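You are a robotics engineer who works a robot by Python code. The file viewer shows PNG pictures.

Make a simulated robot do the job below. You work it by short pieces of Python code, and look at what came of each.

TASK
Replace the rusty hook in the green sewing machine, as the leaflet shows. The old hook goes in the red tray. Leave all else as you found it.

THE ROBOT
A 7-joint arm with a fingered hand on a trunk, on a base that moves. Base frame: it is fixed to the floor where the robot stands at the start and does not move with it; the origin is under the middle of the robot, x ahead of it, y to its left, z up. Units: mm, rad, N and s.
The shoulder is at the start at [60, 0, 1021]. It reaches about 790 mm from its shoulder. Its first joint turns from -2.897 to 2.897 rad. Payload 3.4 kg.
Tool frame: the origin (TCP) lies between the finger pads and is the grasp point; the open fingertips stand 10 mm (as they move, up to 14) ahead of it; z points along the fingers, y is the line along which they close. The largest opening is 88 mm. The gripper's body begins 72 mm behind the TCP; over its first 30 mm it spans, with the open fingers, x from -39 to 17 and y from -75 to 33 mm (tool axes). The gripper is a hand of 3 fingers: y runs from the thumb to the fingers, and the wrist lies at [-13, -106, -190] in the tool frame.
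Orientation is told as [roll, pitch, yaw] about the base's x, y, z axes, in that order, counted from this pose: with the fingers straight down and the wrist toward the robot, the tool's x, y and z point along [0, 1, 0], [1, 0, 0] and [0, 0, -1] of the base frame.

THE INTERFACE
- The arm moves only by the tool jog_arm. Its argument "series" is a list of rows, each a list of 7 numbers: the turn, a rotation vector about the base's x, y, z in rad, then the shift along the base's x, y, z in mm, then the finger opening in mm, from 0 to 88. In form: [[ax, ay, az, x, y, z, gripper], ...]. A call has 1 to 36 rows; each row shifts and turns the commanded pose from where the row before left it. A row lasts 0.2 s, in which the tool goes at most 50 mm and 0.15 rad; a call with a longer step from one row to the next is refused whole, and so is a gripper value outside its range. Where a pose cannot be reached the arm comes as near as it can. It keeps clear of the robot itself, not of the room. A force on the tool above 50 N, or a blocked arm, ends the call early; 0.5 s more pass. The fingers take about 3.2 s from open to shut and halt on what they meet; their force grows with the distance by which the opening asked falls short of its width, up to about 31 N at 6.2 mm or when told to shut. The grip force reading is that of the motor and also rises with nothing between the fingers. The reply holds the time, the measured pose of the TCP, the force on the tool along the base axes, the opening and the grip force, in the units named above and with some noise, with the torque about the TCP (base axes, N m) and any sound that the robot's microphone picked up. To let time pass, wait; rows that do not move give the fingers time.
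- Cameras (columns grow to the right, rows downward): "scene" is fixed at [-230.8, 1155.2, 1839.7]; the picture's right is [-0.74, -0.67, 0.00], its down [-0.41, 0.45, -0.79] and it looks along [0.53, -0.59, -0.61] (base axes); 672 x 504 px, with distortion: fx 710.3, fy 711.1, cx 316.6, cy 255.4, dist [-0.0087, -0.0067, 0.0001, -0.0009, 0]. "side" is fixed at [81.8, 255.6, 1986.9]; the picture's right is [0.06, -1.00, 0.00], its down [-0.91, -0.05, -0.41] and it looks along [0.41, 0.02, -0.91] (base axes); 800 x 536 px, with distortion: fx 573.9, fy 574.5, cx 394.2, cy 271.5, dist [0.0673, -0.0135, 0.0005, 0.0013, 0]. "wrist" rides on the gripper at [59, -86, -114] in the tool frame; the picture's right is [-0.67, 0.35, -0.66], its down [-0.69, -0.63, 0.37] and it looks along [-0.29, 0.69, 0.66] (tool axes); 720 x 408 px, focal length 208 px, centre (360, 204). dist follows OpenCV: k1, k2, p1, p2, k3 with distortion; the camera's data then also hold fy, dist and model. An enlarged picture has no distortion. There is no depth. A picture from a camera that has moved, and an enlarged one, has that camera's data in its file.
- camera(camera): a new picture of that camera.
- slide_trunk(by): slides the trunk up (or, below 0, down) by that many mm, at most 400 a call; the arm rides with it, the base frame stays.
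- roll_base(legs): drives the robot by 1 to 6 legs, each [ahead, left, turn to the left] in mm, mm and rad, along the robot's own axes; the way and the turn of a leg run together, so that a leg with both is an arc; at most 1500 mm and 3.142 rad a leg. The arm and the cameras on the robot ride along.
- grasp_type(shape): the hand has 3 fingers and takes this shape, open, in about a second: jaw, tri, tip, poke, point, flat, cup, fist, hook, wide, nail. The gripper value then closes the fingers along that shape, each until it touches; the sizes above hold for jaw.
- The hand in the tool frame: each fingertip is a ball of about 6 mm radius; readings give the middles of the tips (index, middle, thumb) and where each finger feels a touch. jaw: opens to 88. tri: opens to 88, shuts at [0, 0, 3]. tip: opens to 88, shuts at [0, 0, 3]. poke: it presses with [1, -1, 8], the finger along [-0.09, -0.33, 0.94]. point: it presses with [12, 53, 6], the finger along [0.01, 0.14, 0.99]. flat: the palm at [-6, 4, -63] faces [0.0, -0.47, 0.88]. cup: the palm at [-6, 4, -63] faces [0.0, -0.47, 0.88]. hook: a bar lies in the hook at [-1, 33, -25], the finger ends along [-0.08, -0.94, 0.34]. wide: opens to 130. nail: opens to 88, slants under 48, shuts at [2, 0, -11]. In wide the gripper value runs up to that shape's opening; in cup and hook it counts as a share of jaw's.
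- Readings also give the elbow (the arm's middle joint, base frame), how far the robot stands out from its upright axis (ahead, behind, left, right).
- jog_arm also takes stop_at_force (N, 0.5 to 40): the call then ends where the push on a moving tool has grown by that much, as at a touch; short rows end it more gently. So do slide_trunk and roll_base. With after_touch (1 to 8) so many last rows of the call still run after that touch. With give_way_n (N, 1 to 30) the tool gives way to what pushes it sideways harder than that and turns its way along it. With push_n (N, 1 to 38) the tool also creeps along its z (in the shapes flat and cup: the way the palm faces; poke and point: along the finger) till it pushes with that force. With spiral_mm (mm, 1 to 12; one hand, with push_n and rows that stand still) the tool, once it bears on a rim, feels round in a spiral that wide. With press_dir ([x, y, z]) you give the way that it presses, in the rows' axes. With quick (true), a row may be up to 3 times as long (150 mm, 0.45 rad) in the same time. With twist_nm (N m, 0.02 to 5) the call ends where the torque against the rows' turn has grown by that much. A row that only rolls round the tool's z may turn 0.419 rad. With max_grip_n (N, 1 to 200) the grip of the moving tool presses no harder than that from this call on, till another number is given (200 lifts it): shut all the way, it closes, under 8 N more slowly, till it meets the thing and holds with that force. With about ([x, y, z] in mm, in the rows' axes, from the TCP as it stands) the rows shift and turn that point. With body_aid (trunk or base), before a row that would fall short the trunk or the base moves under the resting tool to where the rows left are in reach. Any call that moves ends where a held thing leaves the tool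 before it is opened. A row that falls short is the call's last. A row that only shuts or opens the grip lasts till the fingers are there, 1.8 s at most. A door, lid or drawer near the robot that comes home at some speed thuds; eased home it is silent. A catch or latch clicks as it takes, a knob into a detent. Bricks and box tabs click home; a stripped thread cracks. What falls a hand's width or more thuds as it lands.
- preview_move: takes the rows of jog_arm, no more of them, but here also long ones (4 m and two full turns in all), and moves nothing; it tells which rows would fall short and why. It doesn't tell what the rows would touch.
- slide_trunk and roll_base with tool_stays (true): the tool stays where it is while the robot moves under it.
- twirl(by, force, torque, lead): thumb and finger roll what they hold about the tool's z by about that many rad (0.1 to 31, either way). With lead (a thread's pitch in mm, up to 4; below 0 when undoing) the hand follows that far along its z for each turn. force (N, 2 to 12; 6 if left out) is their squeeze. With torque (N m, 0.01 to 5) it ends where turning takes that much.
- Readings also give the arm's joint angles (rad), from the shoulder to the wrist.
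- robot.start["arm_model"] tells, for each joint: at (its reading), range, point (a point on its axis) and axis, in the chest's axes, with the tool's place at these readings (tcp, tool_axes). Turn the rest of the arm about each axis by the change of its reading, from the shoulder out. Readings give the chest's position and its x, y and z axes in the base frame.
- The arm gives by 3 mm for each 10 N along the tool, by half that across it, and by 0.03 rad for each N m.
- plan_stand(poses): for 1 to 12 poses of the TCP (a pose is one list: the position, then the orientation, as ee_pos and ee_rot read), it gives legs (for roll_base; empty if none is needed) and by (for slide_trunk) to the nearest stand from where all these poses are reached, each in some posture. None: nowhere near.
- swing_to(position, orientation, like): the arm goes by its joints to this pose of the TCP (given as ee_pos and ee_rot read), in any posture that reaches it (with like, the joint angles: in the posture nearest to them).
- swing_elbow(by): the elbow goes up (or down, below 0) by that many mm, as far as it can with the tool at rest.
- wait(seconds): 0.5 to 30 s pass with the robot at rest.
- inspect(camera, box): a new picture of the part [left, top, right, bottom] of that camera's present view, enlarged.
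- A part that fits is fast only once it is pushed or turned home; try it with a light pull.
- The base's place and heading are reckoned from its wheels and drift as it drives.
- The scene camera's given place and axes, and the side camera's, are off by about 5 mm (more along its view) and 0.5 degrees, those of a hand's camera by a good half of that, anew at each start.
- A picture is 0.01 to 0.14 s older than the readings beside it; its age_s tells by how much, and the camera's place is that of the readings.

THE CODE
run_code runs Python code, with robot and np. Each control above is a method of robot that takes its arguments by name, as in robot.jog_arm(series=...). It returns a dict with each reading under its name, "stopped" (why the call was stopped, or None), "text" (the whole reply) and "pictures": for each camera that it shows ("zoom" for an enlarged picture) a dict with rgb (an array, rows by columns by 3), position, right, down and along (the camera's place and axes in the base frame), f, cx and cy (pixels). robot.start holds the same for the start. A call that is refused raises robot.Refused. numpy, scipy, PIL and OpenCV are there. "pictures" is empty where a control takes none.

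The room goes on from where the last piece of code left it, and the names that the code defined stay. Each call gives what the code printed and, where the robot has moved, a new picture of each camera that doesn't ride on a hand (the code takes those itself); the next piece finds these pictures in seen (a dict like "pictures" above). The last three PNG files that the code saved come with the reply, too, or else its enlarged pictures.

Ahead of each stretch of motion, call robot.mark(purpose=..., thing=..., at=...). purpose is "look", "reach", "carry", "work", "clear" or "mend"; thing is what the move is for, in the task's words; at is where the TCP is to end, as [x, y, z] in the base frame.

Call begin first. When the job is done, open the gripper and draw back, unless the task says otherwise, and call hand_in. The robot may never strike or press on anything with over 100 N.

Request:
begin()

```text
The code runs in /workdir/runs/start0.
clock: 0.0
ee_pos: [358.3, -206.6, 1110.9]
ee_rot: [0.0, -0.002, -0.001]
force: [0.3, -0.9, 0.6]
torque: [0.04, 0.01, -0.01]
finger_gap: 87.8
gripper_force: 0.0
shape: jaw
fingertips: [[4.8, 48.9, 2.7], [-8.8, 49.8, 3.8], [0.6, -49.1, 1.0]]
joint angles: [0.635, -0.209, -0.18, 1.829, 0.475, 1.096, -0.948]
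elbow: [41.4, 8.7, 1282.9]
trunk travel left (down, up): [-494.0, 96.0]
robot x, y, heading: [-0.1, 0.9, 0.004]
stands out: [423.0, 267.0, 280.0, 278.0]
chest position: [-0.2, 0.4, 1021.1]
chest axes: [[1.0, 0.0, 0.0007], [0.0, 1.0, -0.0003], [-0.0007, 0.0003, 1.0]]
at 0 s; pictures: scene, side
```

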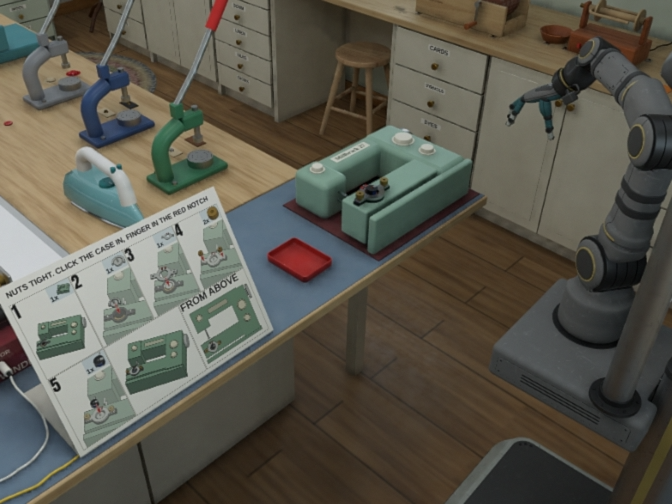

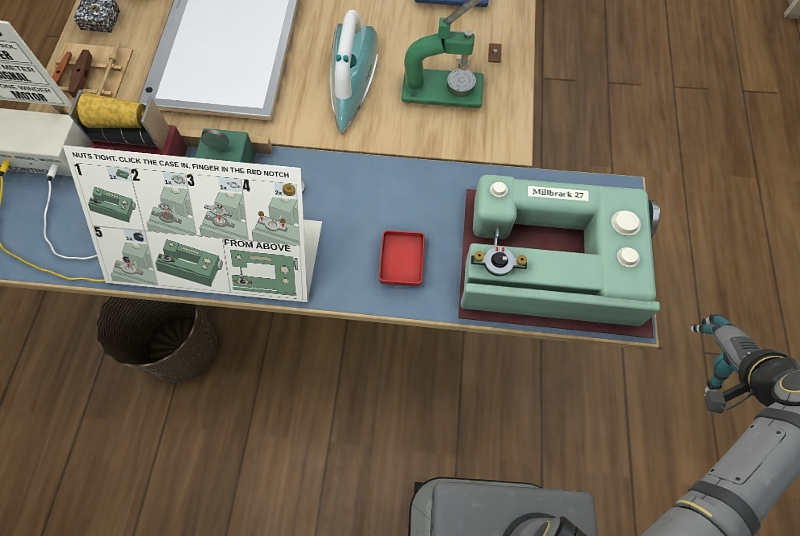

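```python
from PIL import Image
def save(p,name):
    Image.fromarray(p['rgb']).save(name)
def insp(cam,box,name):
    r=robot.inspect(camera=cam,box=box)
    p=r['pictures']['zoom']; save(p,name)
    print(name,p['rgb'].shape,{k:v for k,v in p.items() if k!='rgb'})
    return p
z1=insp('side',[60,135,320,310],'a.png')
z2=insp('scene',[0,180,280,460],'b.png')
z3=insp('side',[450,210,560,300],'c.png')
print(robot.start.keys())
print(robot.start['arm_model'])
```

```text
a.png (538, 800, 3) {'position': array([  81.8,  255.6, 1986.9]), 'right': array([ 0.0572, -0.9984,  0.    ]), 'down': array([-0.9108, -0.0522, -0.4094]), 'along': array([ 0.4088,  0.0234, -0.9123]), 'f': 1771.3, 'cx': 1020.4, 'cy': 419.0, 'age_s': 0.034}
b.png (506, 672, 3) {'position': array([-230.8, 1155.2, 1839.7]), 'right': array([-0.7392, -0.6735,  0.    ]), 'down': array([-0.4102,  0.4502, -0.7931]), 'along': array([ 0.5342, -0.5863, -0.609 ]), 'f': 1281.6, 'cx': 650.9, 'cy': 136.0, 'age_s': 0.027}
c.png (538, 800, 3) {'position': array([  81.8,  255.6, 1986.9]), 'right': array([ 0.0572, -0.9984,  0.    ]), 'down': array([-0.9108, -0.0522, -0.4094]), 'along': array([ 0.4088,  0.0234, -0.9123]), 'f': 3435.0, 'cx': -259.8, 'cy': 367.3, 'age_s': 0.034}
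dict_keys(['stopped', 'text', 'clock', 'ee_pos', 'ee_rot', 'force', 'torque', 'finger_gap', 'gripper_force', 'shape', 'fingertips', 'joint angles', 'elbow', 'trunk travel left (down, up)', 'robot x, y, heading', 'stands out', 'chest position', 'chest axes', 'pictures', 'arm_model'])
{'at': [0.63443, -0.20892, -0.18047, 1.8298, 0.47438, 1.09554, -0.94841], 'range': [[-2.86234, 2.86234], [-1.46608, 2.05949], [-2.56563, 2.56563], [0.03491, 2.56563], [-2.86234, 2.86234], [-2.00713, 2.00713], [-3.00197, 3.00197]], 'point': [[60.6, -0.3, -153.2], [60.7, -0.3, 0.3], [47.7, 9.3, 76.7], [40.3, 7.1, 262.0], [109.1, -66.9, 290.8], [254.7, -219.5, 279.4], [296.8, -219.5, 223.5]], 'axis': [[-0.0007, 0.0003, -1.0], [0.5927, 0.8054, -0.0002], [-0.1664, 0.1226, 0.9784], [0.7245, 0.6883, 0.0369], [0.6892, -0.7226, -0.054], [0.6493, 0.5828, 0.4886], [0.6013, 0.0, -0.7991]], 'slides': [False, False, False, False, False, False, False], 'tcp': [360.5, -206.8, 89.6], 'tool_axes': [[0.0002, 1.0, 0.0002], [1.0, -0.0002, -0.0007], [-0.0007, 0.0002, -1.0]]}
at 0 s; pictures: a.png, b.png, c.png
```

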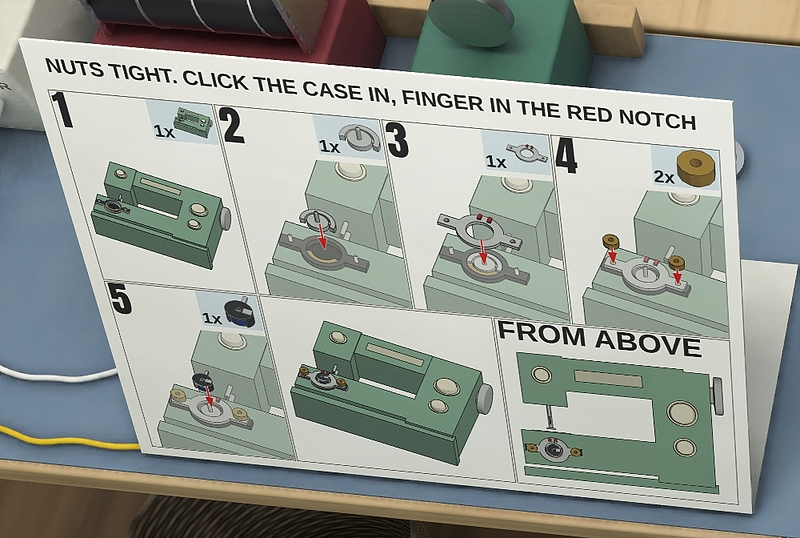

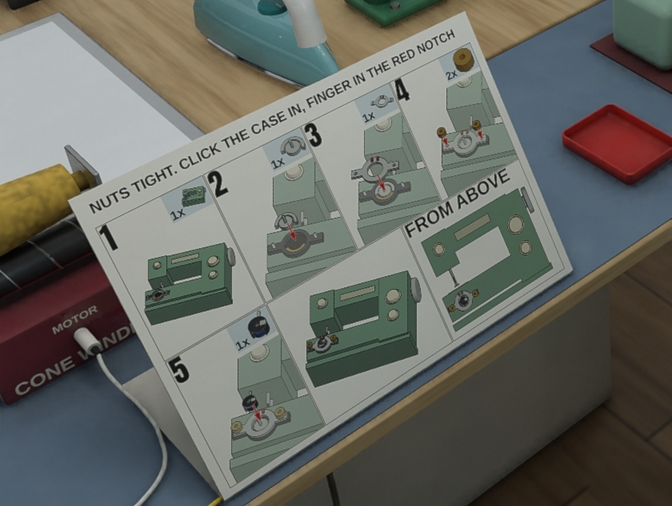

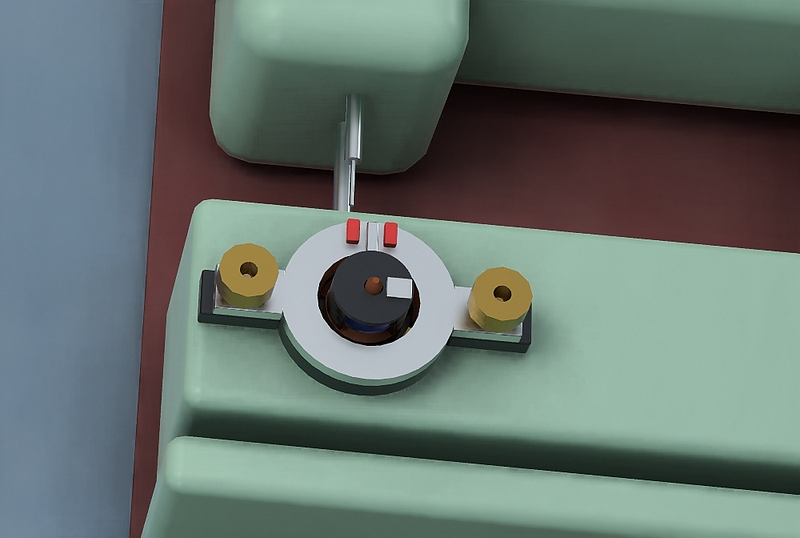

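```python
z1=insp('side',[130,160,250,240],'a.png')
z2=insp('side',[225,160,345,240],'b.png')
z3=insp('side',[90,220,210,300],'c.png')
```

```text
a.png (538, 800, 3) {'position': array([  81.8,  255.6, 1986.9]), 'right': array([ 0.0572, -0.9984,  0.    ]), 'down': array([-0.9108, -0.0522, -0.4094]), 'along': array([ 0.4088,  0.0234, -0.9123]), 'f': 3873.9, 'cx': 1765.3, 'cy': 747.9, 'age_s': 0.034}
b.png (538, 800, 3) {'position': array([  81.8,  255.6, 1986.9]), 'right': array([ 0.0572, -0.9984,  0.    ]), 'down': array([-0.9108, -0.0522, -0.4094]), 'along': array([ 0.4088,  0.0234, -0.9123]), 'f': 3848.3, 'cx': 1129.3, 'cy': 746.3, 'age_s': 0.034}
c.png (538, 800, 3) {'position': array([  81.8,  255.6, 1986.9]), 'right': array([ 0.0572, -0.9984,  0.    ]), 'down': array([-0.9108, -0.0522, -0.4094]), 'along': array([ 0.4088,  0.0234, -0.9123]), 'f': 3885.7, 'cx': 2034.4, 'cy': 346.0, 'age_s': 0.034}
at 0 s; pictures: a.png, b.png, c.png
```

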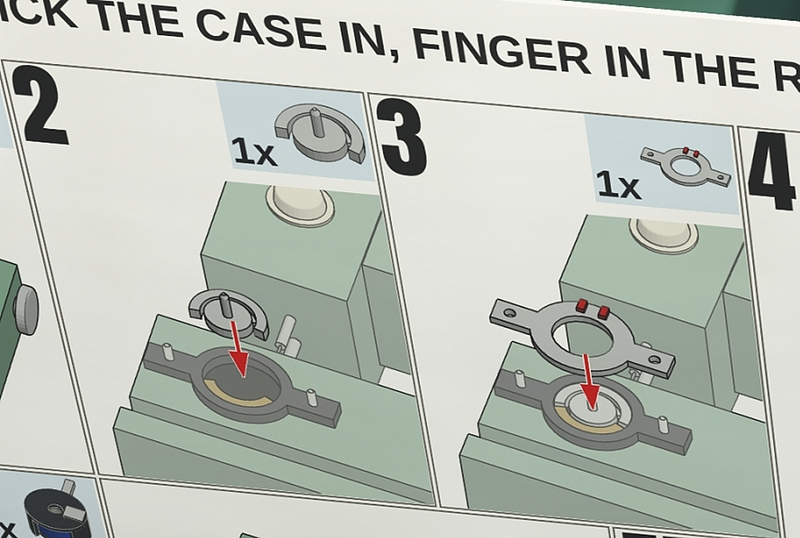

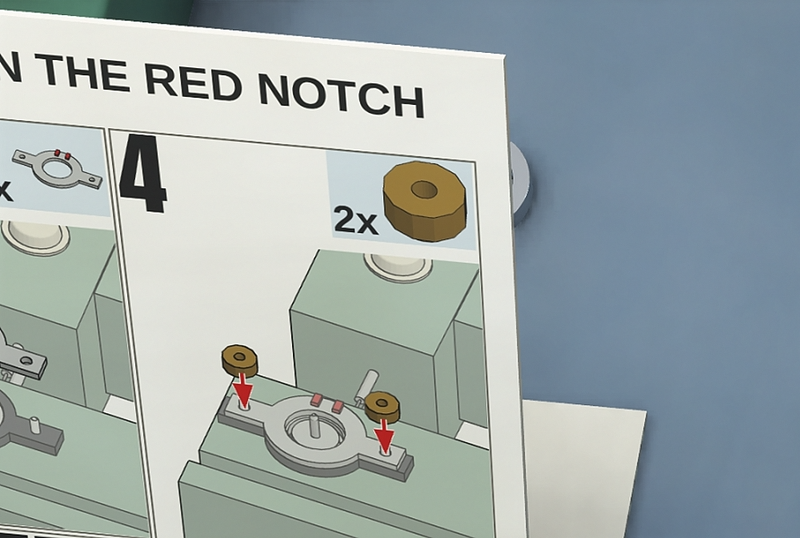

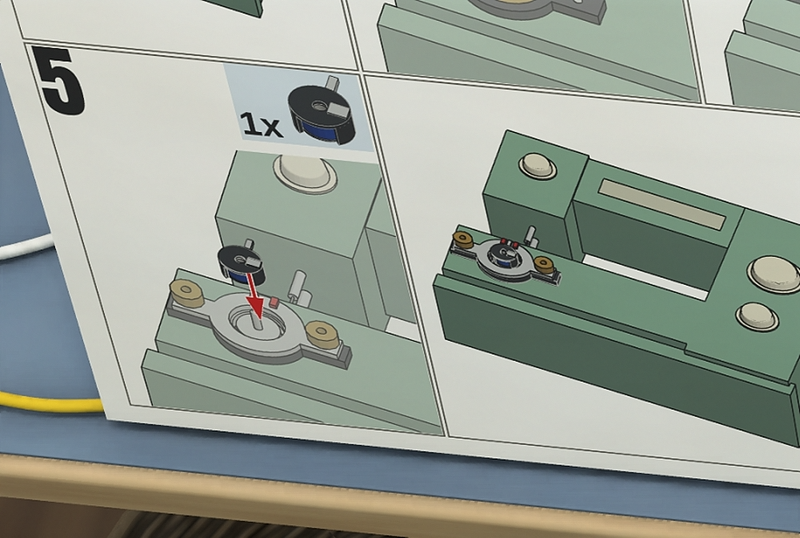

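```python
s1=insp('scene',[180,150,340,290],'a.png')
s2=insp('scene',[330,160,410,220],'b.png')
w=robot.camera(camera='wrist')['pictures']['wrist']; save(w,'c.png'); print({k:v for k,v in w.items() if k!='rgb'})
```

```text
a.png (506, 672, 3) {'position': array([-230.8, 1155.2, 1839.7]), 'right': array([-0.7392, -0.6735,  0.    ]), 'down': array([-0.4102,  0.4502, -0.7931]), 'along': array([ 0.5342, -0.5863, -0.609 ]), 'f': 2567.9, 'cx': 540.4, 'cy': 380.6, 'age_s': 0.027}
b.png (506, 672, 3) {'position': array([-230.8, 1155.2, 1839.7]), 'right': array([-0.7392, -0.6735,  0.    ]), 'down': array([-0.4102,  0.4502, -0.7931]), 'along': array([ 0.5342, -0.5863, -0.609 ]), 'f': 5961.9, 'cx': -112.6, 'cy': 801.4, 'age_s': 0.027}
{'position': array([ 272.8, -146.7, 1225.1]), 'right': array([ 0.3486, -0.6696,  0.6559]), 'down': array([-0.6302, -0.6855, -0.3648]), 'along': array([ 0.6938, -0.2861, -0.6609]), 'f': 207.7, 'cx': 360.0, 'cy': 204.0, 'age_s': 0.033}
at 0 s; pictures: a.png, b.png, c.png
```

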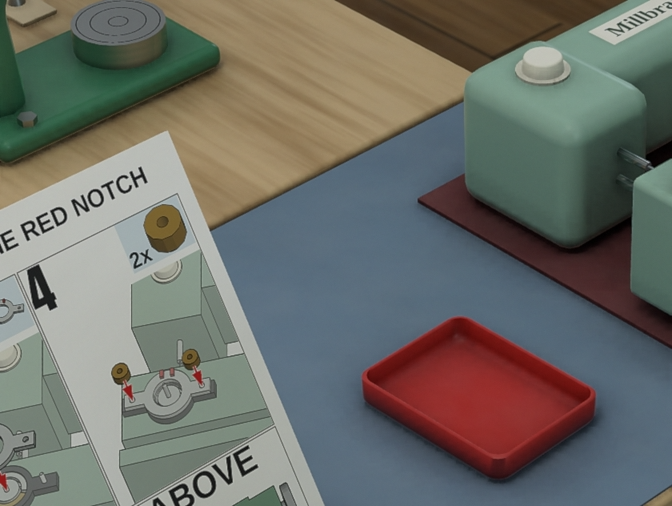

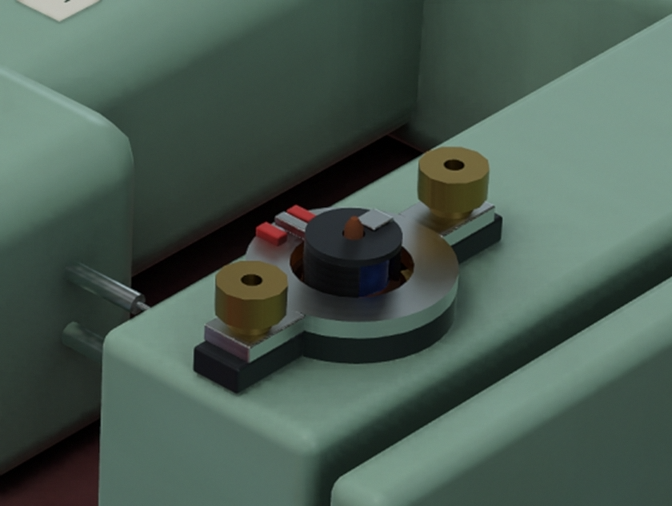

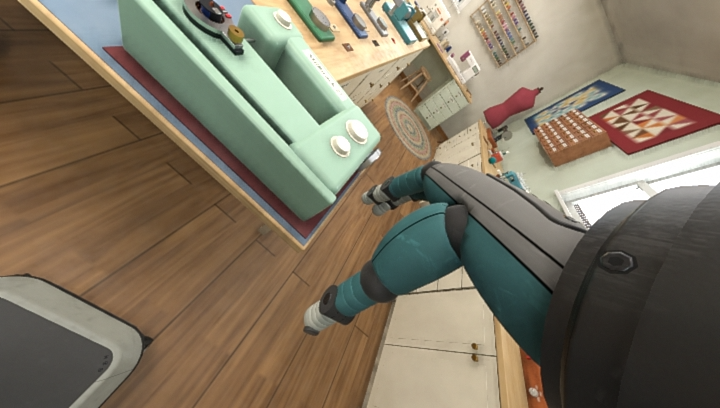

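```python
def ray(p,u,v):
    d=p['along']+p['right']*(u-p['cx'])/p['f']+p['down']*(v-p['cy'])/p.get('fy',p['f'])
    return np.array(p['position'],float),d/np.linalg.norm(d)
def tri(*rays):
    A=np.zeros((3,3));b=np.zeros(3)
    for o,d in rays:
        M=np.eye(3)-np.outer(d,d);A+=M;b+=M@o
    x=np.linalg.solve(A,b)
    return x,[float(np.linalg.norm(np.cross(x-o,d))) for o,d in rays]
def onz(p,u,v,z):
    o,d=ray(p,u,v);return o+d*(z-o[2])/d[2]
def proj(p,X):
    r=np.array(X,float)-p['position'];z=r@p['along']
    return np.array([p['cx']+p['f']*(r@p['right'])/z,p['cy']+p['f']*(r@p['down'])/z])
np.set_printoptions(precision=3,suppress=True,linewidth=150)
sd=insp('side',[450,210,560,300],'a.png')
sc=s2
for n,a,b in [('nutL',(248,269),(251.5,280)),('nutR',(502,293),(454,165)),('post',(374,280),(353,218)),('redL',(353,229),(271,230)),('redR',(390,233),(301,212)),('latch',(399,287),(375,219))]:
    print(n,tri(ray(sd,*a),ray(sc,*b)))
sd2=insp('side',[360,170,500,330],'b.png')
sc2=insp('scene',[255,170,405,290],'c.png')
```

```text
a.png (538, 800, 3) {'position': array([  81.8,  255.6, 1986.9]), 'right': array([ 0.057, -0.998,  0.   ]), 'down': array([-0.911, -0.052, -0.409]), 'along': array([ 0.409,  0.023, -0.912]), 'f': 3435.0, 'cx': -259.8, 'cy': 367.3, 'age_s': 0.034}
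nutL (array([ 572.692,  124.101, 1004.756]), [7.183787806713417, 7.183787806713374])
nutR (array([ 568.965,   43.737, 1004.75 ]), [7.326078271772273, 7.326078271772328])
post (array([ 570.685,   84.457, 1006.093]), [7.431515284685616, 7.431515284685717])
redL (array([594.393,  88.803, 994.335]), [7.41430934877977, 7.414309348779883])
redR (array([593.564,  77.027, 994.798]), [7.580942657694564, 7.580942657694648])
latch (array([ 570.323,   75.761, 1002.106]), [7.144528223135001, 7.144528223135077])
b.png (538, 800, 3) {'position': array([  81.8,  255.6, 1986.9]), 'right': array([ 0.057, -0.998,  0.   ]), 'down': array([-0.911, -0.052, -0.409]), 'along': array([ 0.409,  0.023, -0.912]), 'f': 1933.0, 'cx': 279.8, 'cy': 340.8, 'age_s': 0.034}
c.png (506, 672, 3) {'position': array([-230.8, 1155.2, 1839.7]), 'right': array([-0.739, -0.673,  0.   ]), 'down': array([-0.41 ,  0.45 , -0.793]), 'along': array([ 0.534, -0.586, -0.609]), 'f': 2994.7, 'cx': 279.2, 'cy': 359.9, 'age_s': 0.027}
at 0 s; pictures: a.png, b.png, c.png
```

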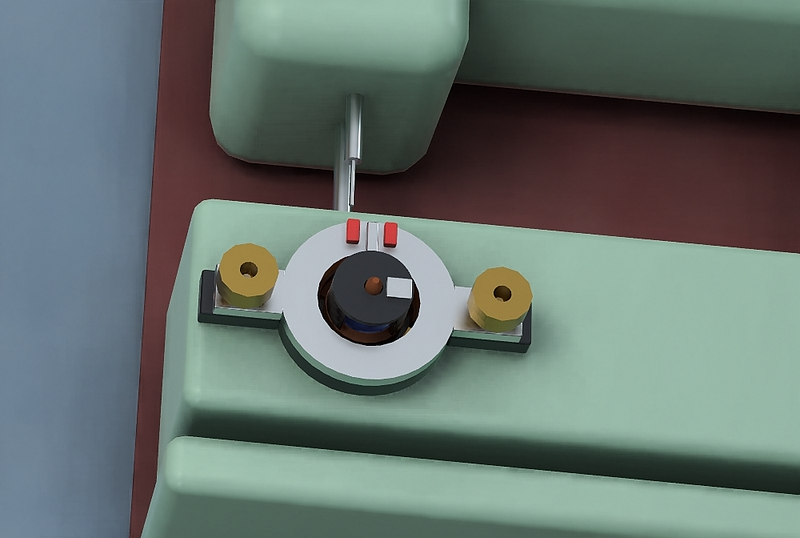

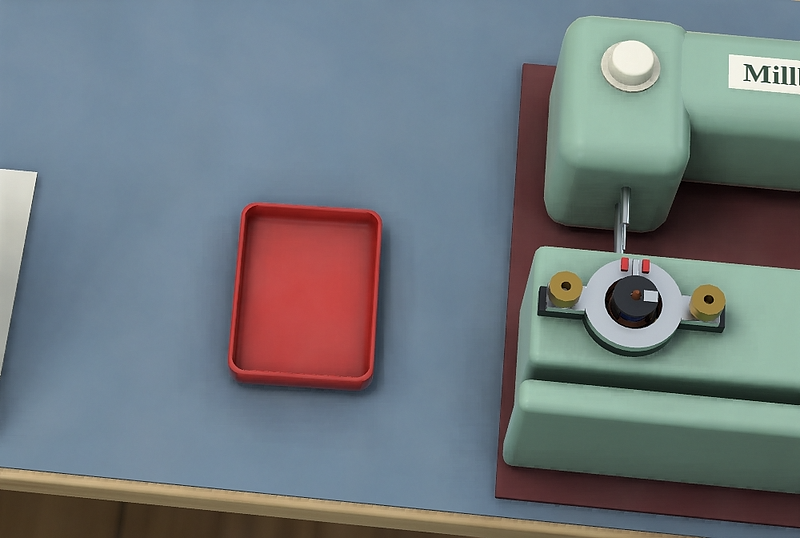

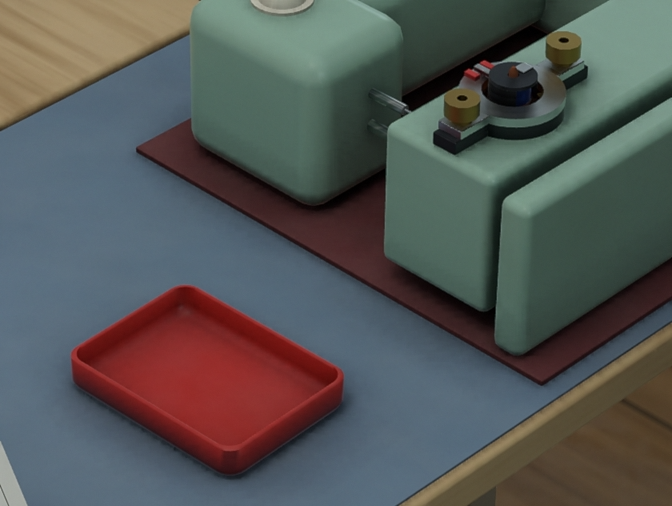

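```python
for n,a,b in [('matFar',(523,64),(137,150)),('matNear',(496,497),(543,381)),('trayFL',(246,206),(72,352)),('trayFR',(379,213),(184,286)),('trayNR',(371,378),(343,372)),('trayNL',(232,370),(231,450))]:
    print(n,tri(ray(sd2,*a),ray(sc2,*b)))
S=robot.start['pictures']
for k in S: print(k,{a:b for a,b in S[k].items() if a!='rgb'})
f1=insp('side',[670,300,780,420],'a.png')
f2=insp('scene',[490,70,590,150],'b.png')
lf=insp('side',[240,140,400,320],'c.png')
```

```text
matFar (array([802.038, 134.607, 874.749]), [7.601729974609874, 7.601729974609836])
matNear (array([489.9  , 149.798, 878.458]), [7.684162292894336, 7.684162292894406])
trayFL (array([672.191, 313.638, 895.165]), [7.755185606712785, 7.75518560671284])
trayFR (array([674.165, 228.117, 890.648]), [7.522112442612234, 7.522112442612374])
trayNR (array([558.433, 229.279, 893.318]), [8.348344823102195, 8.348344823102323])
trayNL (array([558.108, 314.931, 893.64 ]), [7.709140693260936, 7.709140693261056])
scene {'position': array([-230.8, 1155.2, 1839.7]), 'right': array([-0.739, -0.673,  0.   ]), 'down': array([-0.41 ,  0.45 , -0.793]), 'along': array([ 0.534, -0.586, -0.609]), 'f': 710.3, 'cx': 316.6, 'cy': 255.4, 'fy': 711.1, 'dist': array([-0.009, -0.007,  0.   , -0.001,  0.   ]), 'model': 'radial', 'age_s': 0.027}
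wrist {'position': array([ 272.8, -146.7, 1225.1]), 'right': array([ 0.349, -0.67 ,  0.656]), 'down': array([-0.63 , -0.685, -0.365]), 'along': array([ 0.694, -0.286, -0.661]), 'f': 207.7, 'cx': 360.0, 'cy': 204.0, 'age_s': 0.033}
side {'position': array([  81.8,  255.6, 1986.9]), 'right': array([ 0.057, -0.998,  0.   ]), 'down': array([-0.911, -0.052, -0.409]), 'along': array([ 0.409,  0.023, -0.912]), 'f': 573.9, 'cx': 394.2, 'cy': 271.5, 'fy': 574.5, 'dist': array([ 0.067, -0.013,  0.001,  0.001,  0.   ]), 'model': 'radial', 'age_s': 0.034}
a.png (538, 800, 3) {'position': array([  81.8,  255.6, 1986.9]), 'right': array([ 0.057, -0.998,  0.   ]), 'down': array([-0.911, -0.052, -0.409]), 'along': array([ 0.409,  0.023, -0.912]), 'f': 2617.8, 'cx': -1027.5, 'cy': -125.9, 'age_s': 0.034}
b.png (506, 672, 3) {'position': array([-230.8, 1155.2, 1839.7]), 'right': array([-0.739, -0.673,  0.   ]), 'down': array([-0.41 ,  0.45 , -0.793]), 'along': array([ 0.534, -0.586, -0.609]), 'f': 4471.2, 'cx': -1074.3, 'cy': 1169.0, 'age_s': 0.027}
c.png (538, 800, 3) {'position': array([  81.8,  255.6, 1986.9]), 'right': array([ 0.057, -0.998,  0.   ]), 'down': array([-0.911, -0.052, -0.409]), 'along': array([ 0.409,  0.023, -0.912]), 'f': 1720.6, 'cx': 621.5, 'cy': 392.4, 'age_s': 0.034}
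at 0 s; pictures: a.png, b.png, c.png
```

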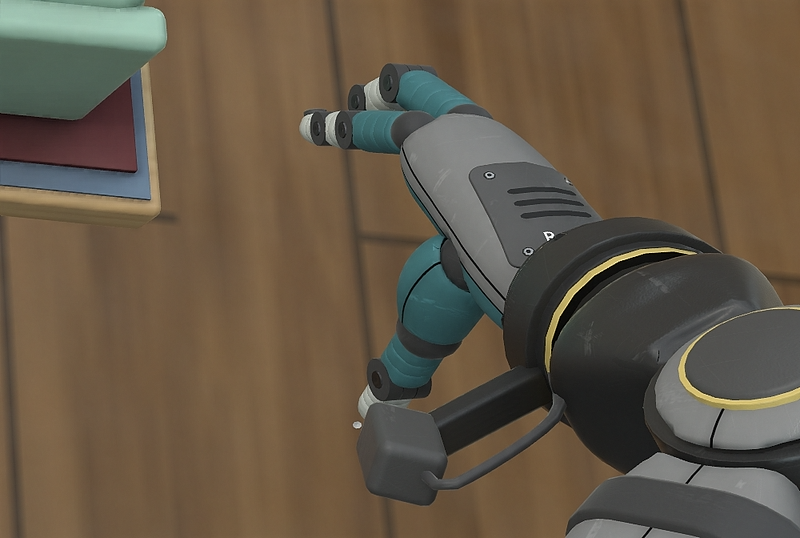

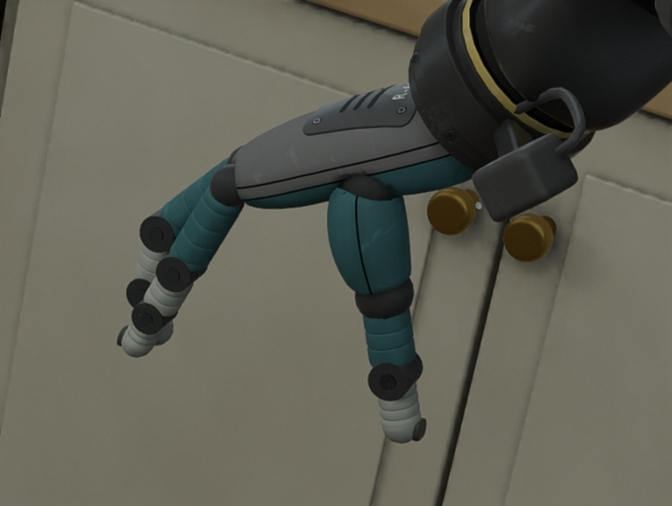

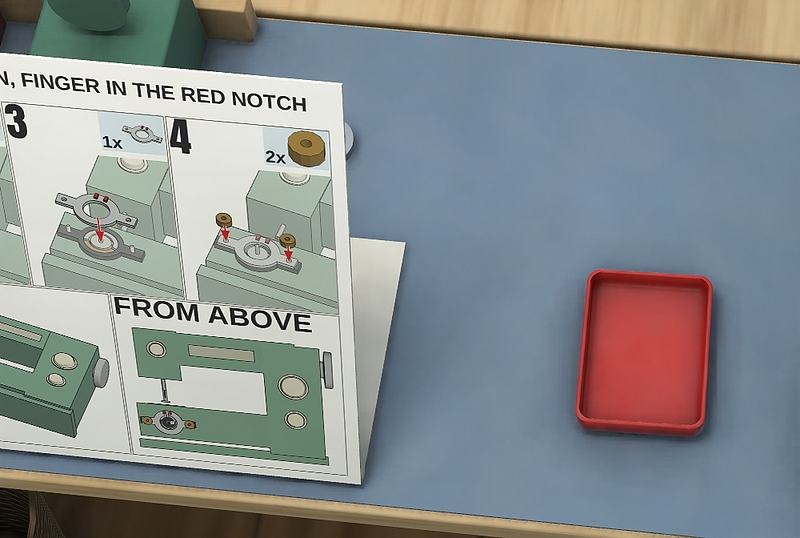

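```python
from scipy.spatial.transform import Rotation as Rot
R0=np.array([[0,1,0],[1,0,0],[0,0,-1.]]).T
def Rtool(rpy): return Rot.from_euler('xyz',rpy).as_matrix()@R0
st=robot.start
R=Rtool(st['ee_rot']);P=np.array(st['ee_pos'])
for t in st['fingertips']:
    X=P+R@np.array(t); print(X,proj(f1,X),proj(f2,X),proj(w,X))
print('cam',proj(f1,w['position']),proj(f2,w['position']))
lfs=insp('scene',[0,180,280,460],'a.png')
for n,a,b in [('topR',(342,83),(465,12)),('botR',(361,484),(573,271))]:
    print(n,tri(ray(lf,*a),ray(lfs,*b)))
print('foot',onz(lf,405,242,875),'hook',onz(lf,354,138,880))
wz=insp('wrist',[160,0,280,70],'b.png')
```

```text
[ 407.21  -201.849 1108.298] [319.353 121.168] [176.017 342.023] [368.    199.214]
[ 408.099 -215.45  1107.2  ] [356.406 121.88 ] [192.748 330.978] [377.215 209.286]
[ 309.203 -205.951 1109.802] [378.271 396.446] [437.2   423.079] [319.2   308.783]
cam [386.82  418.868] [529.565 198.697]
a.png (506, 672, 3) {'position': array([-230.8, 1155.2, 1839.7]), 'right': array([-0.739, -0.673,  0.   ]), 'down': array([-0.41 ,  0.45 , -0.793]), 'along': array([ 0.534, -0.586, -0.609]), 'f': 1281.6, 'cx': 650.9, 'cy': 136.0, 'age_s': 0.027}
topR (array([ 657.822,  455.591, 1138.741]), [5.685487562640211, 5.685487562640286])
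botR (array([506.188, 462.635, 877.351]), [6.755163813230983, 6.755163813230984])
foot [692.247 450.436 875.   ] hook [776.496 497.753 880.   ]
b.png (408, 720, 3) {'position': array([ 272.8, -146.7, 1225.1]), 'right': array([ 0.349, -0.67 ,  0.656]), 'down': array([-0.63 , -0.685, -0.365]), 'along': array([ 0.694, -0.286, -0.661]), 'f': 1210.6, 'cx': 1176.0, 'cy': 1189.0, 'age_s': 0.033}
at 0 s; pictures: a.png, b.png
```

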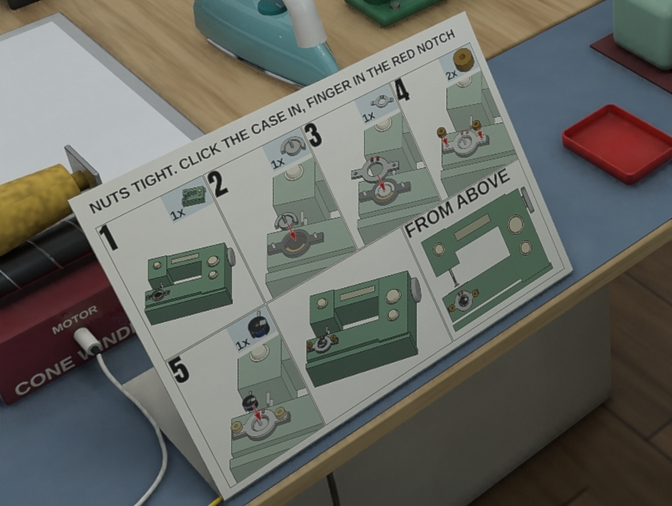

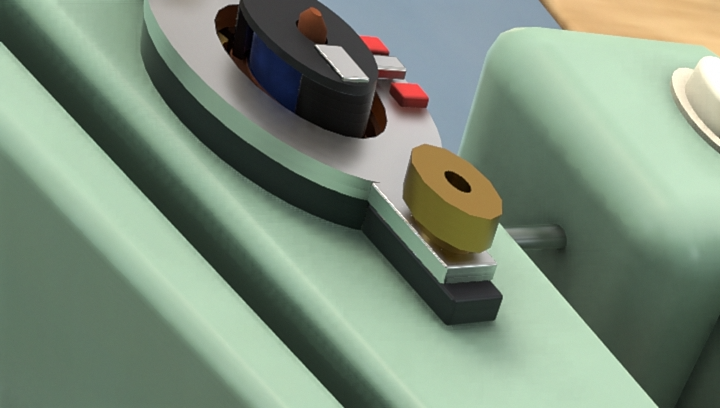

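```python
b1=insp('scene',[420,250,672,504],'a.png')
b2=insp('side',[360,330,800,536],'b.png')
b3=insp('scene',[440,0,672,330],'c.png')
Sc=S['scene'];Sd=S['side']
for z in (0,200,300,400):
    print(z,'pole',onz(Sc,617,400,z),'corner',onz(Sc,493,345,z),onz(Sc,632,425,z),'dark',onz(Sc,525,440,z),'side',onz(Sd,412,485,z),onz(Sd,595,490,z),'wr',onz(w,145,340,z))
print('leg',onz(Sc,355,372,0))
```

```text
a.png (506, 672, 3) {'position': array([-230.8, 1155.2, 1839.7]), 'right': array([-0.739, -0.673,  0.   ]), 'down': array([-0.41 ,  0.45 , -0.793]), 'along': array([ 0.534, -0.586, -0.609]), 'f': 1408.6, 'cx': -43.5, 'cy': 10.6, 'age_s': 0.027}
b.png (538, 800, 3) {'position': array([  81.8,  255.6, 1986.9]), 'right': array([ 0.057, -0.998,  0.   ]), 'down': array([-0.911, -0.052, -0.409]), 'along': array([ 0.409,  0.023, -0.912]), 'f': 1074.1, 'cx': 63.9, 'cy': 33.7, 'age_s': 0.034}
c.png (506, 672, 3) {'position': array([-230.8, 1155.2, 1839.7]), 'right': array([-0.739, -0.673,  0.   ]), 'down': array([-0.41 ,  0.45 , -0.793]), 'along': array([ 0.534, -0.586, -0.609]), 'f': 1084.2, 'cx': 121.2, 'cy': 391.4, 'age_s': 0.027}
0 pole [  99.188 -706.748    0.   ] corner [ 544.95  -653.107    0.   ] [  18.44  -638.004   -0.   ] dark [ 245.181 -350.701   -0.   ] side [216.375 205.267   0.   ] [ 235.111 -387.683    0.   ] wr [ 210.951 -179.156    0.   ]
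200 pole [  63.314 -504.33   200.   ] corner [ 460.615 -456.52   200.   ] [  -8.656 -443.059  200.   ] dark [ 193.436 -186.989  200.   ] side [202.828 210.333 200.   ] [ 219.679 -322.93   200.   ] wr [ 221.048 -173.858  200.   ]
300 pole [  45.377 -403.12   300.   ] corner [ 418.448 -358.226  300.   ] [ -22.204 -345.586  300.   ] dark [ 167.563 -105.133  300.   ] side [196.055 212.866 300.   ] [ 211.963 -290.554  300.   ] wr [ 226.097 -171.208  300.   ]
400 pole [  27.44  -301.911  400.   ] corner [ 376.281 -259.933  400.   ] [ -35.752 -248.114  400.   ] dark [141.69  -23.278 400.   ] side [189.282 215.4   400.   ] [ 204.246 -258.178  400.   ] wr [ 231.145 -168.559  400.   ]
leg [ 832.069 -211.149    0.   ]
at 0 s; pictures: a.png, b.png, c.png
```

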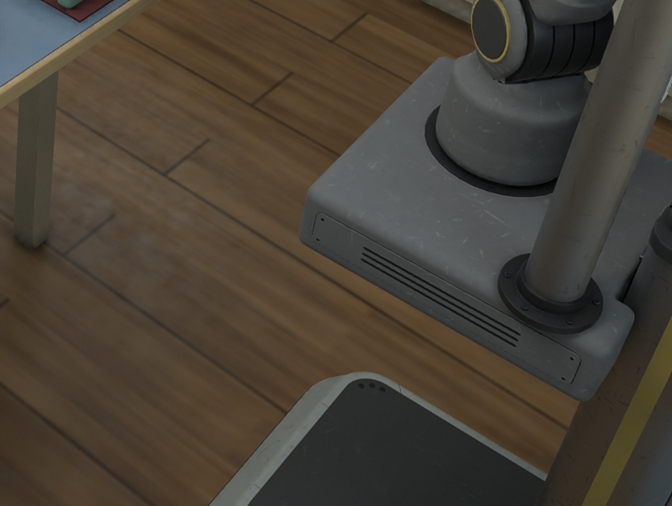

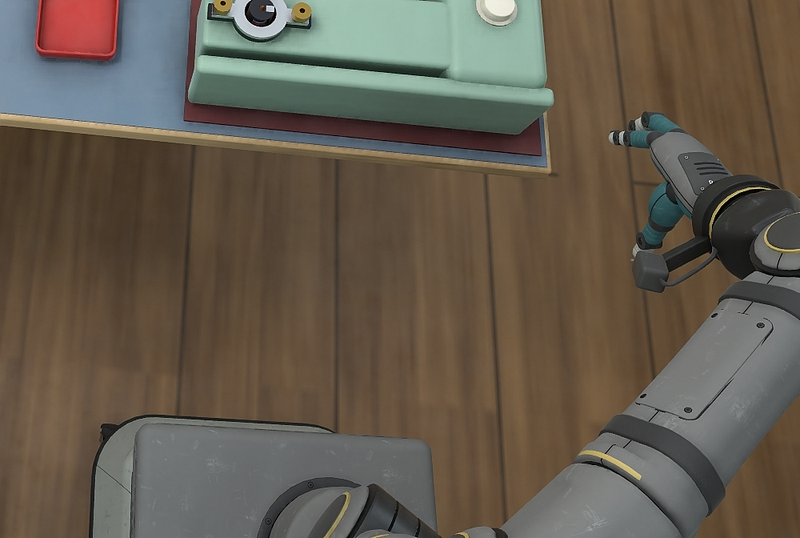

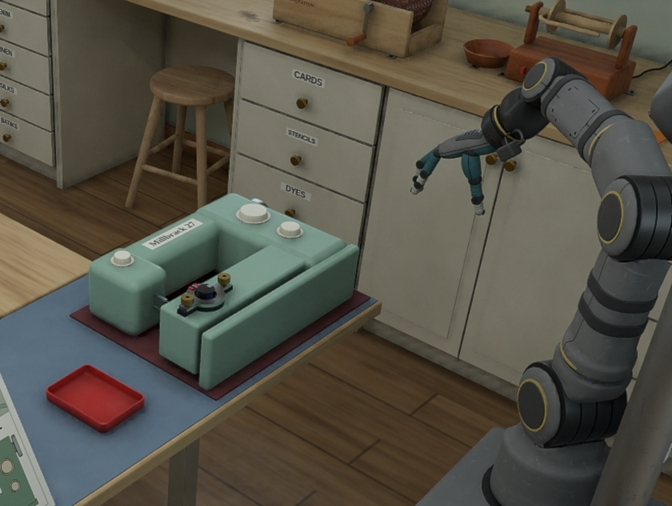

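```python
print(tri(ray(b2,137,425),ray(b1,310,192)),tri(ray(b2,430,440),ray(b1,445,58)))
print('edge',onz(b2,0,122,875),onz(b2,550,168,875))
am=st['arm_model']
AT=np.array(am['at']);RG=np.array(am['range']);PT=np.array(am['point']);AX=np.array(am['axis']);AX/=np.linalg.norm(AX,axis=1)[:,None]
TCP0=np.array(am['tcp']);TA0=np.array(am['tool_axes']).T
def fk(q):
    Rm=np.eye(3);t=np.zeros(3);pts=[]
    for i in range(7):
        pts.append(Rm@PT[i]+t)
        Ri=Rot.from_rotvec(AX[i]*(q[i]-AT[i])).as_matrix()
        t=t+Rm@(PT[i]-Ri@PT[i]);Rm=Rm@Ri
    return Rm@TCP0+t,Rm@TA0,np.array(pts)
from scipy.optimize import least_squares
def ik(P,yaw,chest,q0=None):
    Rt=Rtool([0,0,yaw]);Pt=np.array(P)-chest
    mid=RG.mean(1);half=(RG[:,1]-RG[:,0])/2
    def res(q):
        p,r,_=fk(q)
        return np.r_[p-Pt,200*Rot.from_matrix(r@Rt.T).as_rotvec(),1.5*((q-mid)/half)**3]
    s=least_squares(res,AT if q0 is None else q0,bounds=(RG[:,0],RG[:,1]))
    return s.x,np.linalg.norm(s.fun[:6]),fk(s.x)[2]+chest
for chest in ([150,250,1021],[180,280,1021],[200,250,1021]):
    chest=np.array(chest,float);print(chest)
    for P_,y in [([570,84,1000],-45),([570,84,1000],0),([570,84,1000],45),([570,84,1000],90),([570,84,1060],45),([615,272,900],45),([776,510,890],45),([776,510,890],60),([776,510,890],90)]:
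        q,e,pts=ik(P_,np.radians(y),chest);print(P_,y,q.round(2),round(e,1),pts[3].round(),pts[5].round())
print(robot.plan_stand(poses=[[570,84,1000,0,0,0.8],[570,44,1000,0,0,0.8],[570,124,1000,0,0,0.8],[615,272,900,0,0,0.8],[776,510,890,0,0,1.2]]))
```

```text
(array([172.978, 189.768, 856.799]), [5.381038922763148, 5.381038922763282]) (array([ 176.111, -101.771,  848.306]), [5.253335013032051, 5.25333501303201])
edge [470.303 347.877 875.   ] [ 452.02  -246.368  875.   ]
[ 150.  250. 1021.]
[570, 84, 1000] -45 [ 0.53 -0.15  0.17  2.14 -0.41  0.6   0.71] 0.0 [ 208.  258. 1284.] [ 486.  150. 1190.]
[570, 84, 1000] 0 [ 0.   -0.1  -0.58  2.07  0.48  0.66 -0.91] 0.0 [ 212.  231. 1283.] [ 464.   71. 1190.]
[570, 84, 1000] 45 [ 1.34  0.24  0.72  1.75  0.53  1.16 -1.63] 0.0 [ 253.  169. 1268.] [ 504.    0. 1190.]
[570, 84, 1000] 90 [ 1.34  0.76  1.14  1.34 -0.06  1.62 -1.83] 0.0 [ 285.   72. 1200.] [ 583.  -22. 1190.]
[570, 84, 1060] 45 [ 1.36  0.2   0.74  1.6   0.52  1.32 -1.53] 0.0 [ 250.  180. 1272.] [ 504.    0. 1250.]
[615, 272, 900] 45 [ 1.05  0.34  0.96  2.08  0.5   0.52 -1.36] 0.0 [ 288.  172. 1260.] [ 549.  188. 1090.]
[776, 510, 890] 45 [-0.25  0.91  0.17  1.01  0.23  0.65 -0.62] 0.0 [ 429.  311. 1153.] [ 710.  426. 1080.]
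[776, 510, 890] 60 [-0.17  1.03  0.3   0.82  0.24  0.84 -0.9 ] 0.0 [ 446.  300. 1126.] [ 734.  412. 1080.]
[776, 510, 890] 90 [-0.24  1.34  0.19  0.24  0.45  1.33 -1.36] 17.6 [ 463.  317. 1047.] [ 764.  397. 1077.]
[ 180.  280. 1021.]
[570, 84, 1000] -45 [ 0.47 -0.21 -0.01  2.19 -0.35  0.56  0.54] 0.0 [ 222.  289. 1283.] [ 486.  150. 1190.]
[570, 84, 1000] 0 [ 0.02 -0.14 -0.69  2.09  0.51  0.72 -1.04] 0.0 [ 231.  258. 1283.] [ 464.   71. 1190.]
[570, 84, 1000] 45 [ 1.4   0.23  0.66  1.76  0.54  1.23 -1.73] 0.0 [ 276.  199. 1269.] [ 504.    0. 1190.]
[570, 84, 1000] 90 [ 1.45  0.75  1.15  1.37 -0.07  1.66 -1.91] 0.0 [ 294.   97. 1203.] [ 583.  -22. 1190.]
[570, 84, 1060] 45 [ 1.42  0.18  0.68  1.61  0.54  1.39 -1.63] 0.0 [ 273.  210. 1272.] [ 504.    0. 1250.]
[615, 272, 900] 45 [ 1.16  0.22  0.92  2.18  0.7   0.62 -1.6 ] 0.0 [ 297.  220. 1271.] [ 549.  188. 1090.]
[776, 510, 890] 45 [-0.07  0.76  0.35  1.31  0.14  0.53 -0.62] 0.0 [ 442.  306. 1187.] [ 710.  426. 1080.]
[776, 510, 890] 60 [ 0.04  0.87  0.51  1.17  0.11  0.7  -0.9 ] 0.0 [ 460.  288. 1165.] [ 734.  412. 1080.]
[776, 510, 890] 90 [-0.05  1.18  0.56  0.62  0.12  1.24 -1.36] 0.0 [ 491.  309. 1094.] [ 789.  404. 1080.]
[ 200.  250. 1021.]
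[570, 84, 1000] -45 [ 0.47 -0.34  0.05  2.3  -0.36  0.59  0.6 ] 0.0 [ 214.  276. 1278.] [ 486.  150. 1190.]
[570, 84, 1000] 0 [ 0.07 -0.29 -0.57  2.22  0.37  0.68 -0.89] 0.0 [ 213.  234. 1279.] [ 464.   71. 1190.]
[570, 84, 1000] 45 [ 1.09  0.06  0.3   1.91  0.67  1.25 -1.82] 0.0 [ 292.  212. 1279.] [ 504.    0. 1190.]
[570, 84, 1000] 90 [ 1.6   0.67  1.28  1.57 -0.03  1.58 -1.89] 0.0 [ 288.   79. 1219.] [ 583.  -22. 1190.]
[570, 84, 1060] 45 [ 0.83  0.01  0.03  1.77  0.66  1.41 -1.71] 0.0 [ 287.  223. 1281.] [ 504.    0. 1250.]
[615, 272, 900] 45 [ 0.88  0.06  0.68  2.29  0.92  0.64 -1.71] 0.0 [ 305.  231. 1280.] [ 549.  188. 1090.]
[776, 510, 890] 45 [-0.16  0.72  0.31  1.37  0.13  0.48 -0.54] 0.0 [ 453.  292. 1195.] [ 710.  426. 1080.]
[776, 510, 890] 60 [-0.02  0.83  0.51  1.25  0.11  0.64 -0.83] 0.0 [ 473.  270. 1175.] [ 734.  412. 1080.]
[776, 510, 890] 90 [-0.04  1.1   0.61  0.8   0.09  1.13 -1.31] 0.0 [ 504.  279. 1115.] [ 789.  404. 1080.]
{'stopped': None, 'text': 'legs: [[300.0, 225.0, 0.0]]\nby: -100.0', 'legs': [[300.0, 225.0, 0.0]], 'by': -100.0, 'pictures': {}}
at 0 s; pictures: scene, side
```

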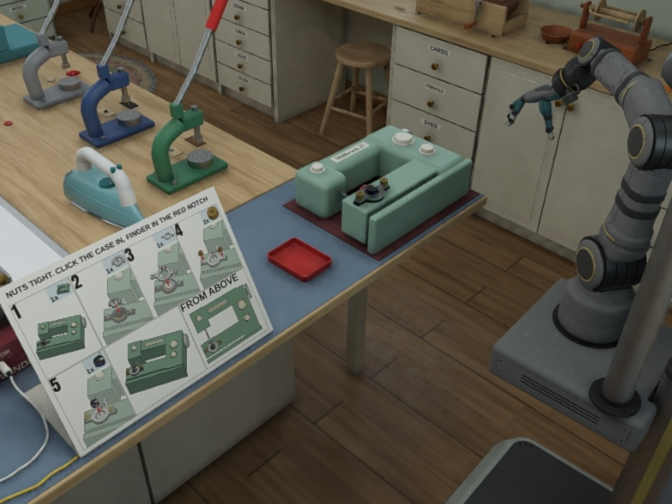

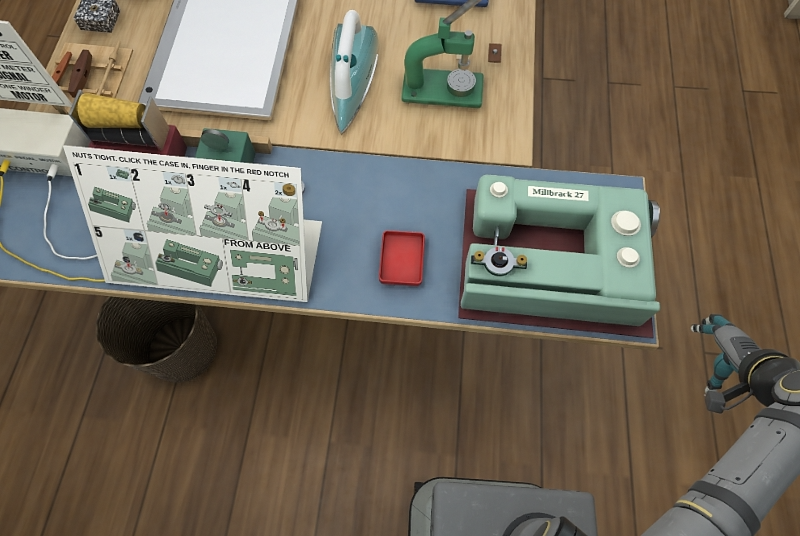

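```python
h1=insp('side',[285,172,325,202],'a.png')
def crop(p,box,name,k=3):
    im=Image.fromarray(p['rgb']).crop(box);im.resize((im.width*k,im.height*k),Image.BICUBIC).save(name)
crop(h1,(300,200,500,340),'a.png',4)
crop(z1,(130,270,350,440),'b.png',4)
crop(z1,(480,280,700,470),'c.png',4)
```

```text
a.png (538, 800, 3) {'position': array([  81.8,  255.6, 1986.9]), 'right': array([ 0.057, -0.998,  0.   ]), 'down': array([-0.911, -0.052, -0.409]), 'along': array([ 0.409,  0.023, -0.912]), 'f': 9168.3, 'cx': 1822.0, 'cy': 1614.0, 'age_s': 0.034}
at 0 s; pictures: a.png, b.png, c.png
```

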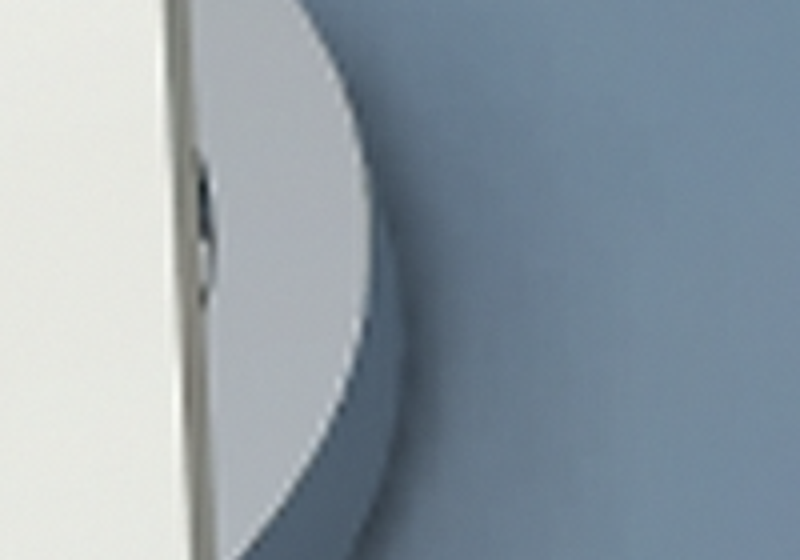

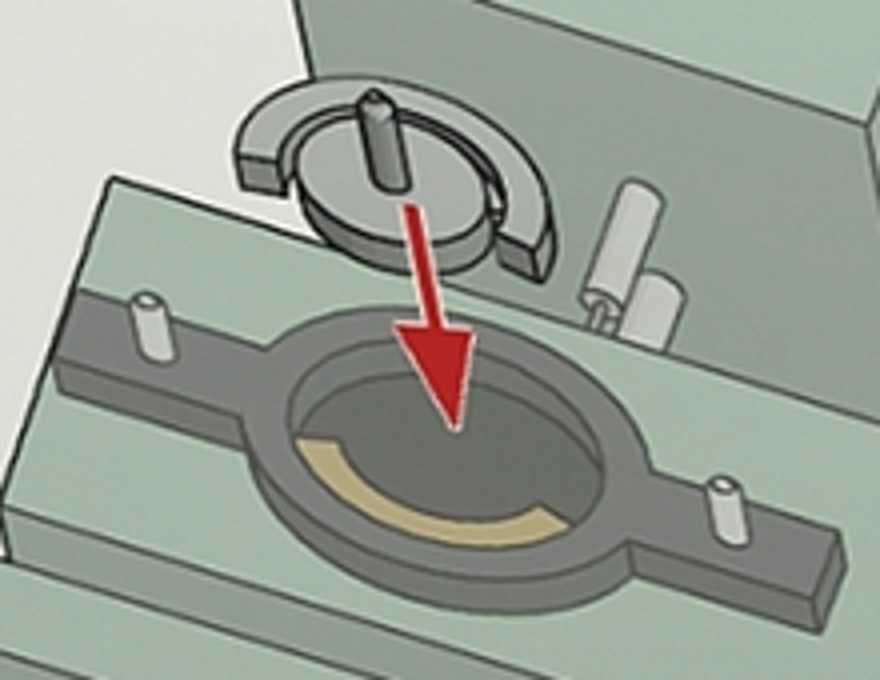

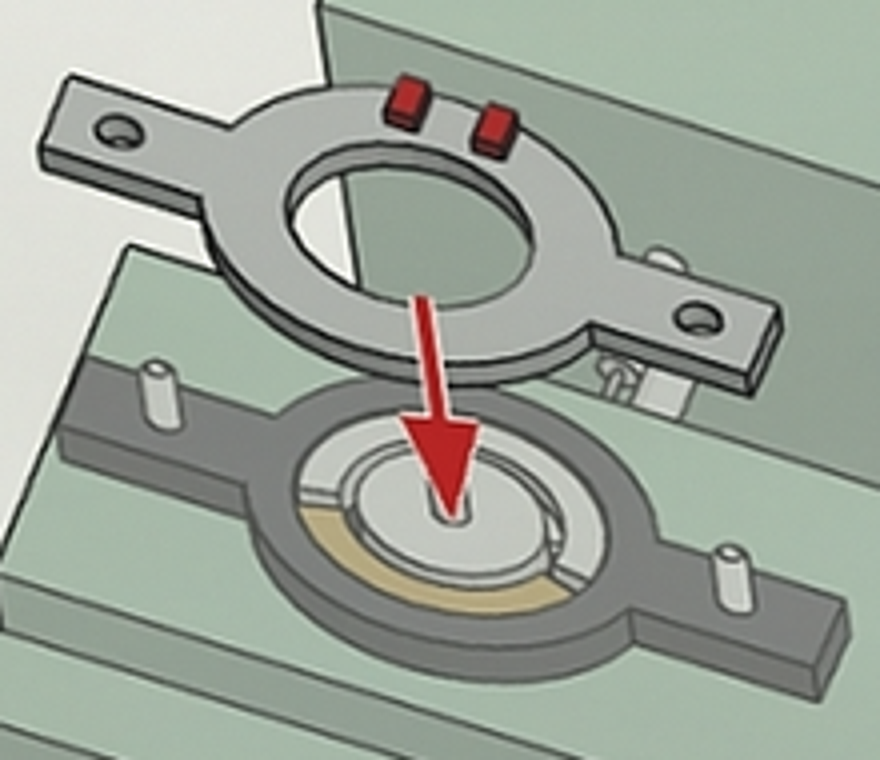

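```python
LOG=[]
def show(r):
    global last
    last=r;LOG.append({k:v for k,v in r.items() if k!='pictures'})
    skip=('elbow','trunk travel','stands out','chest','robot x')
    print('\n'.join(l for l in r['text'].split('\n') if not l.startswith(skip)))
    return r
robot.mark(purpose='reach',thing='bobbin case',at=[558,-36,1111])
r=robot.roll_base(legs=[[200,170,0]]);print(r['text']);last=r
w1=robot.camera(camera='wrist')['pictures']['wrist'];save(w1,'a.png')
```

```text
clock: 2.1
ee_pos: [554.4, -36.3, 1110.7]
ee_rot: [-0.001, -0.001, 0.007]
force: [-0.2, 0.0, 0.0]
torque: [0.01, 0.01, 0.01]
finger_gap: 87.6
gripper_force: 0.0
shape: jaw
fingertips: [[4.8, 48.9, 2.7], [-8.8, 49.8, 3.8], [0.6, -49.1, 1.0]]
joint angles: [0.635, -0.208, -0.182, 1.829, 0.475, 1.094, -0.949]
elbow: [232.4, 177.2, 1282.7]
trunk travel left (down, up): [-494.0, 96.0]
robot x, y, heading: [193.6, 173.0, 0.006]
stands out: [423.0, 273.0, 264.0, 280.0]
chest position: [194.2, 169.4, 1021.6]
chest axes: [[1.0, 0.0065, 0.0005], [-0.0065, 1.0, -0.0004], [-0.0005, 0.0004, 1.0]]
at 2 s; pictures: scene, side, a.png
```

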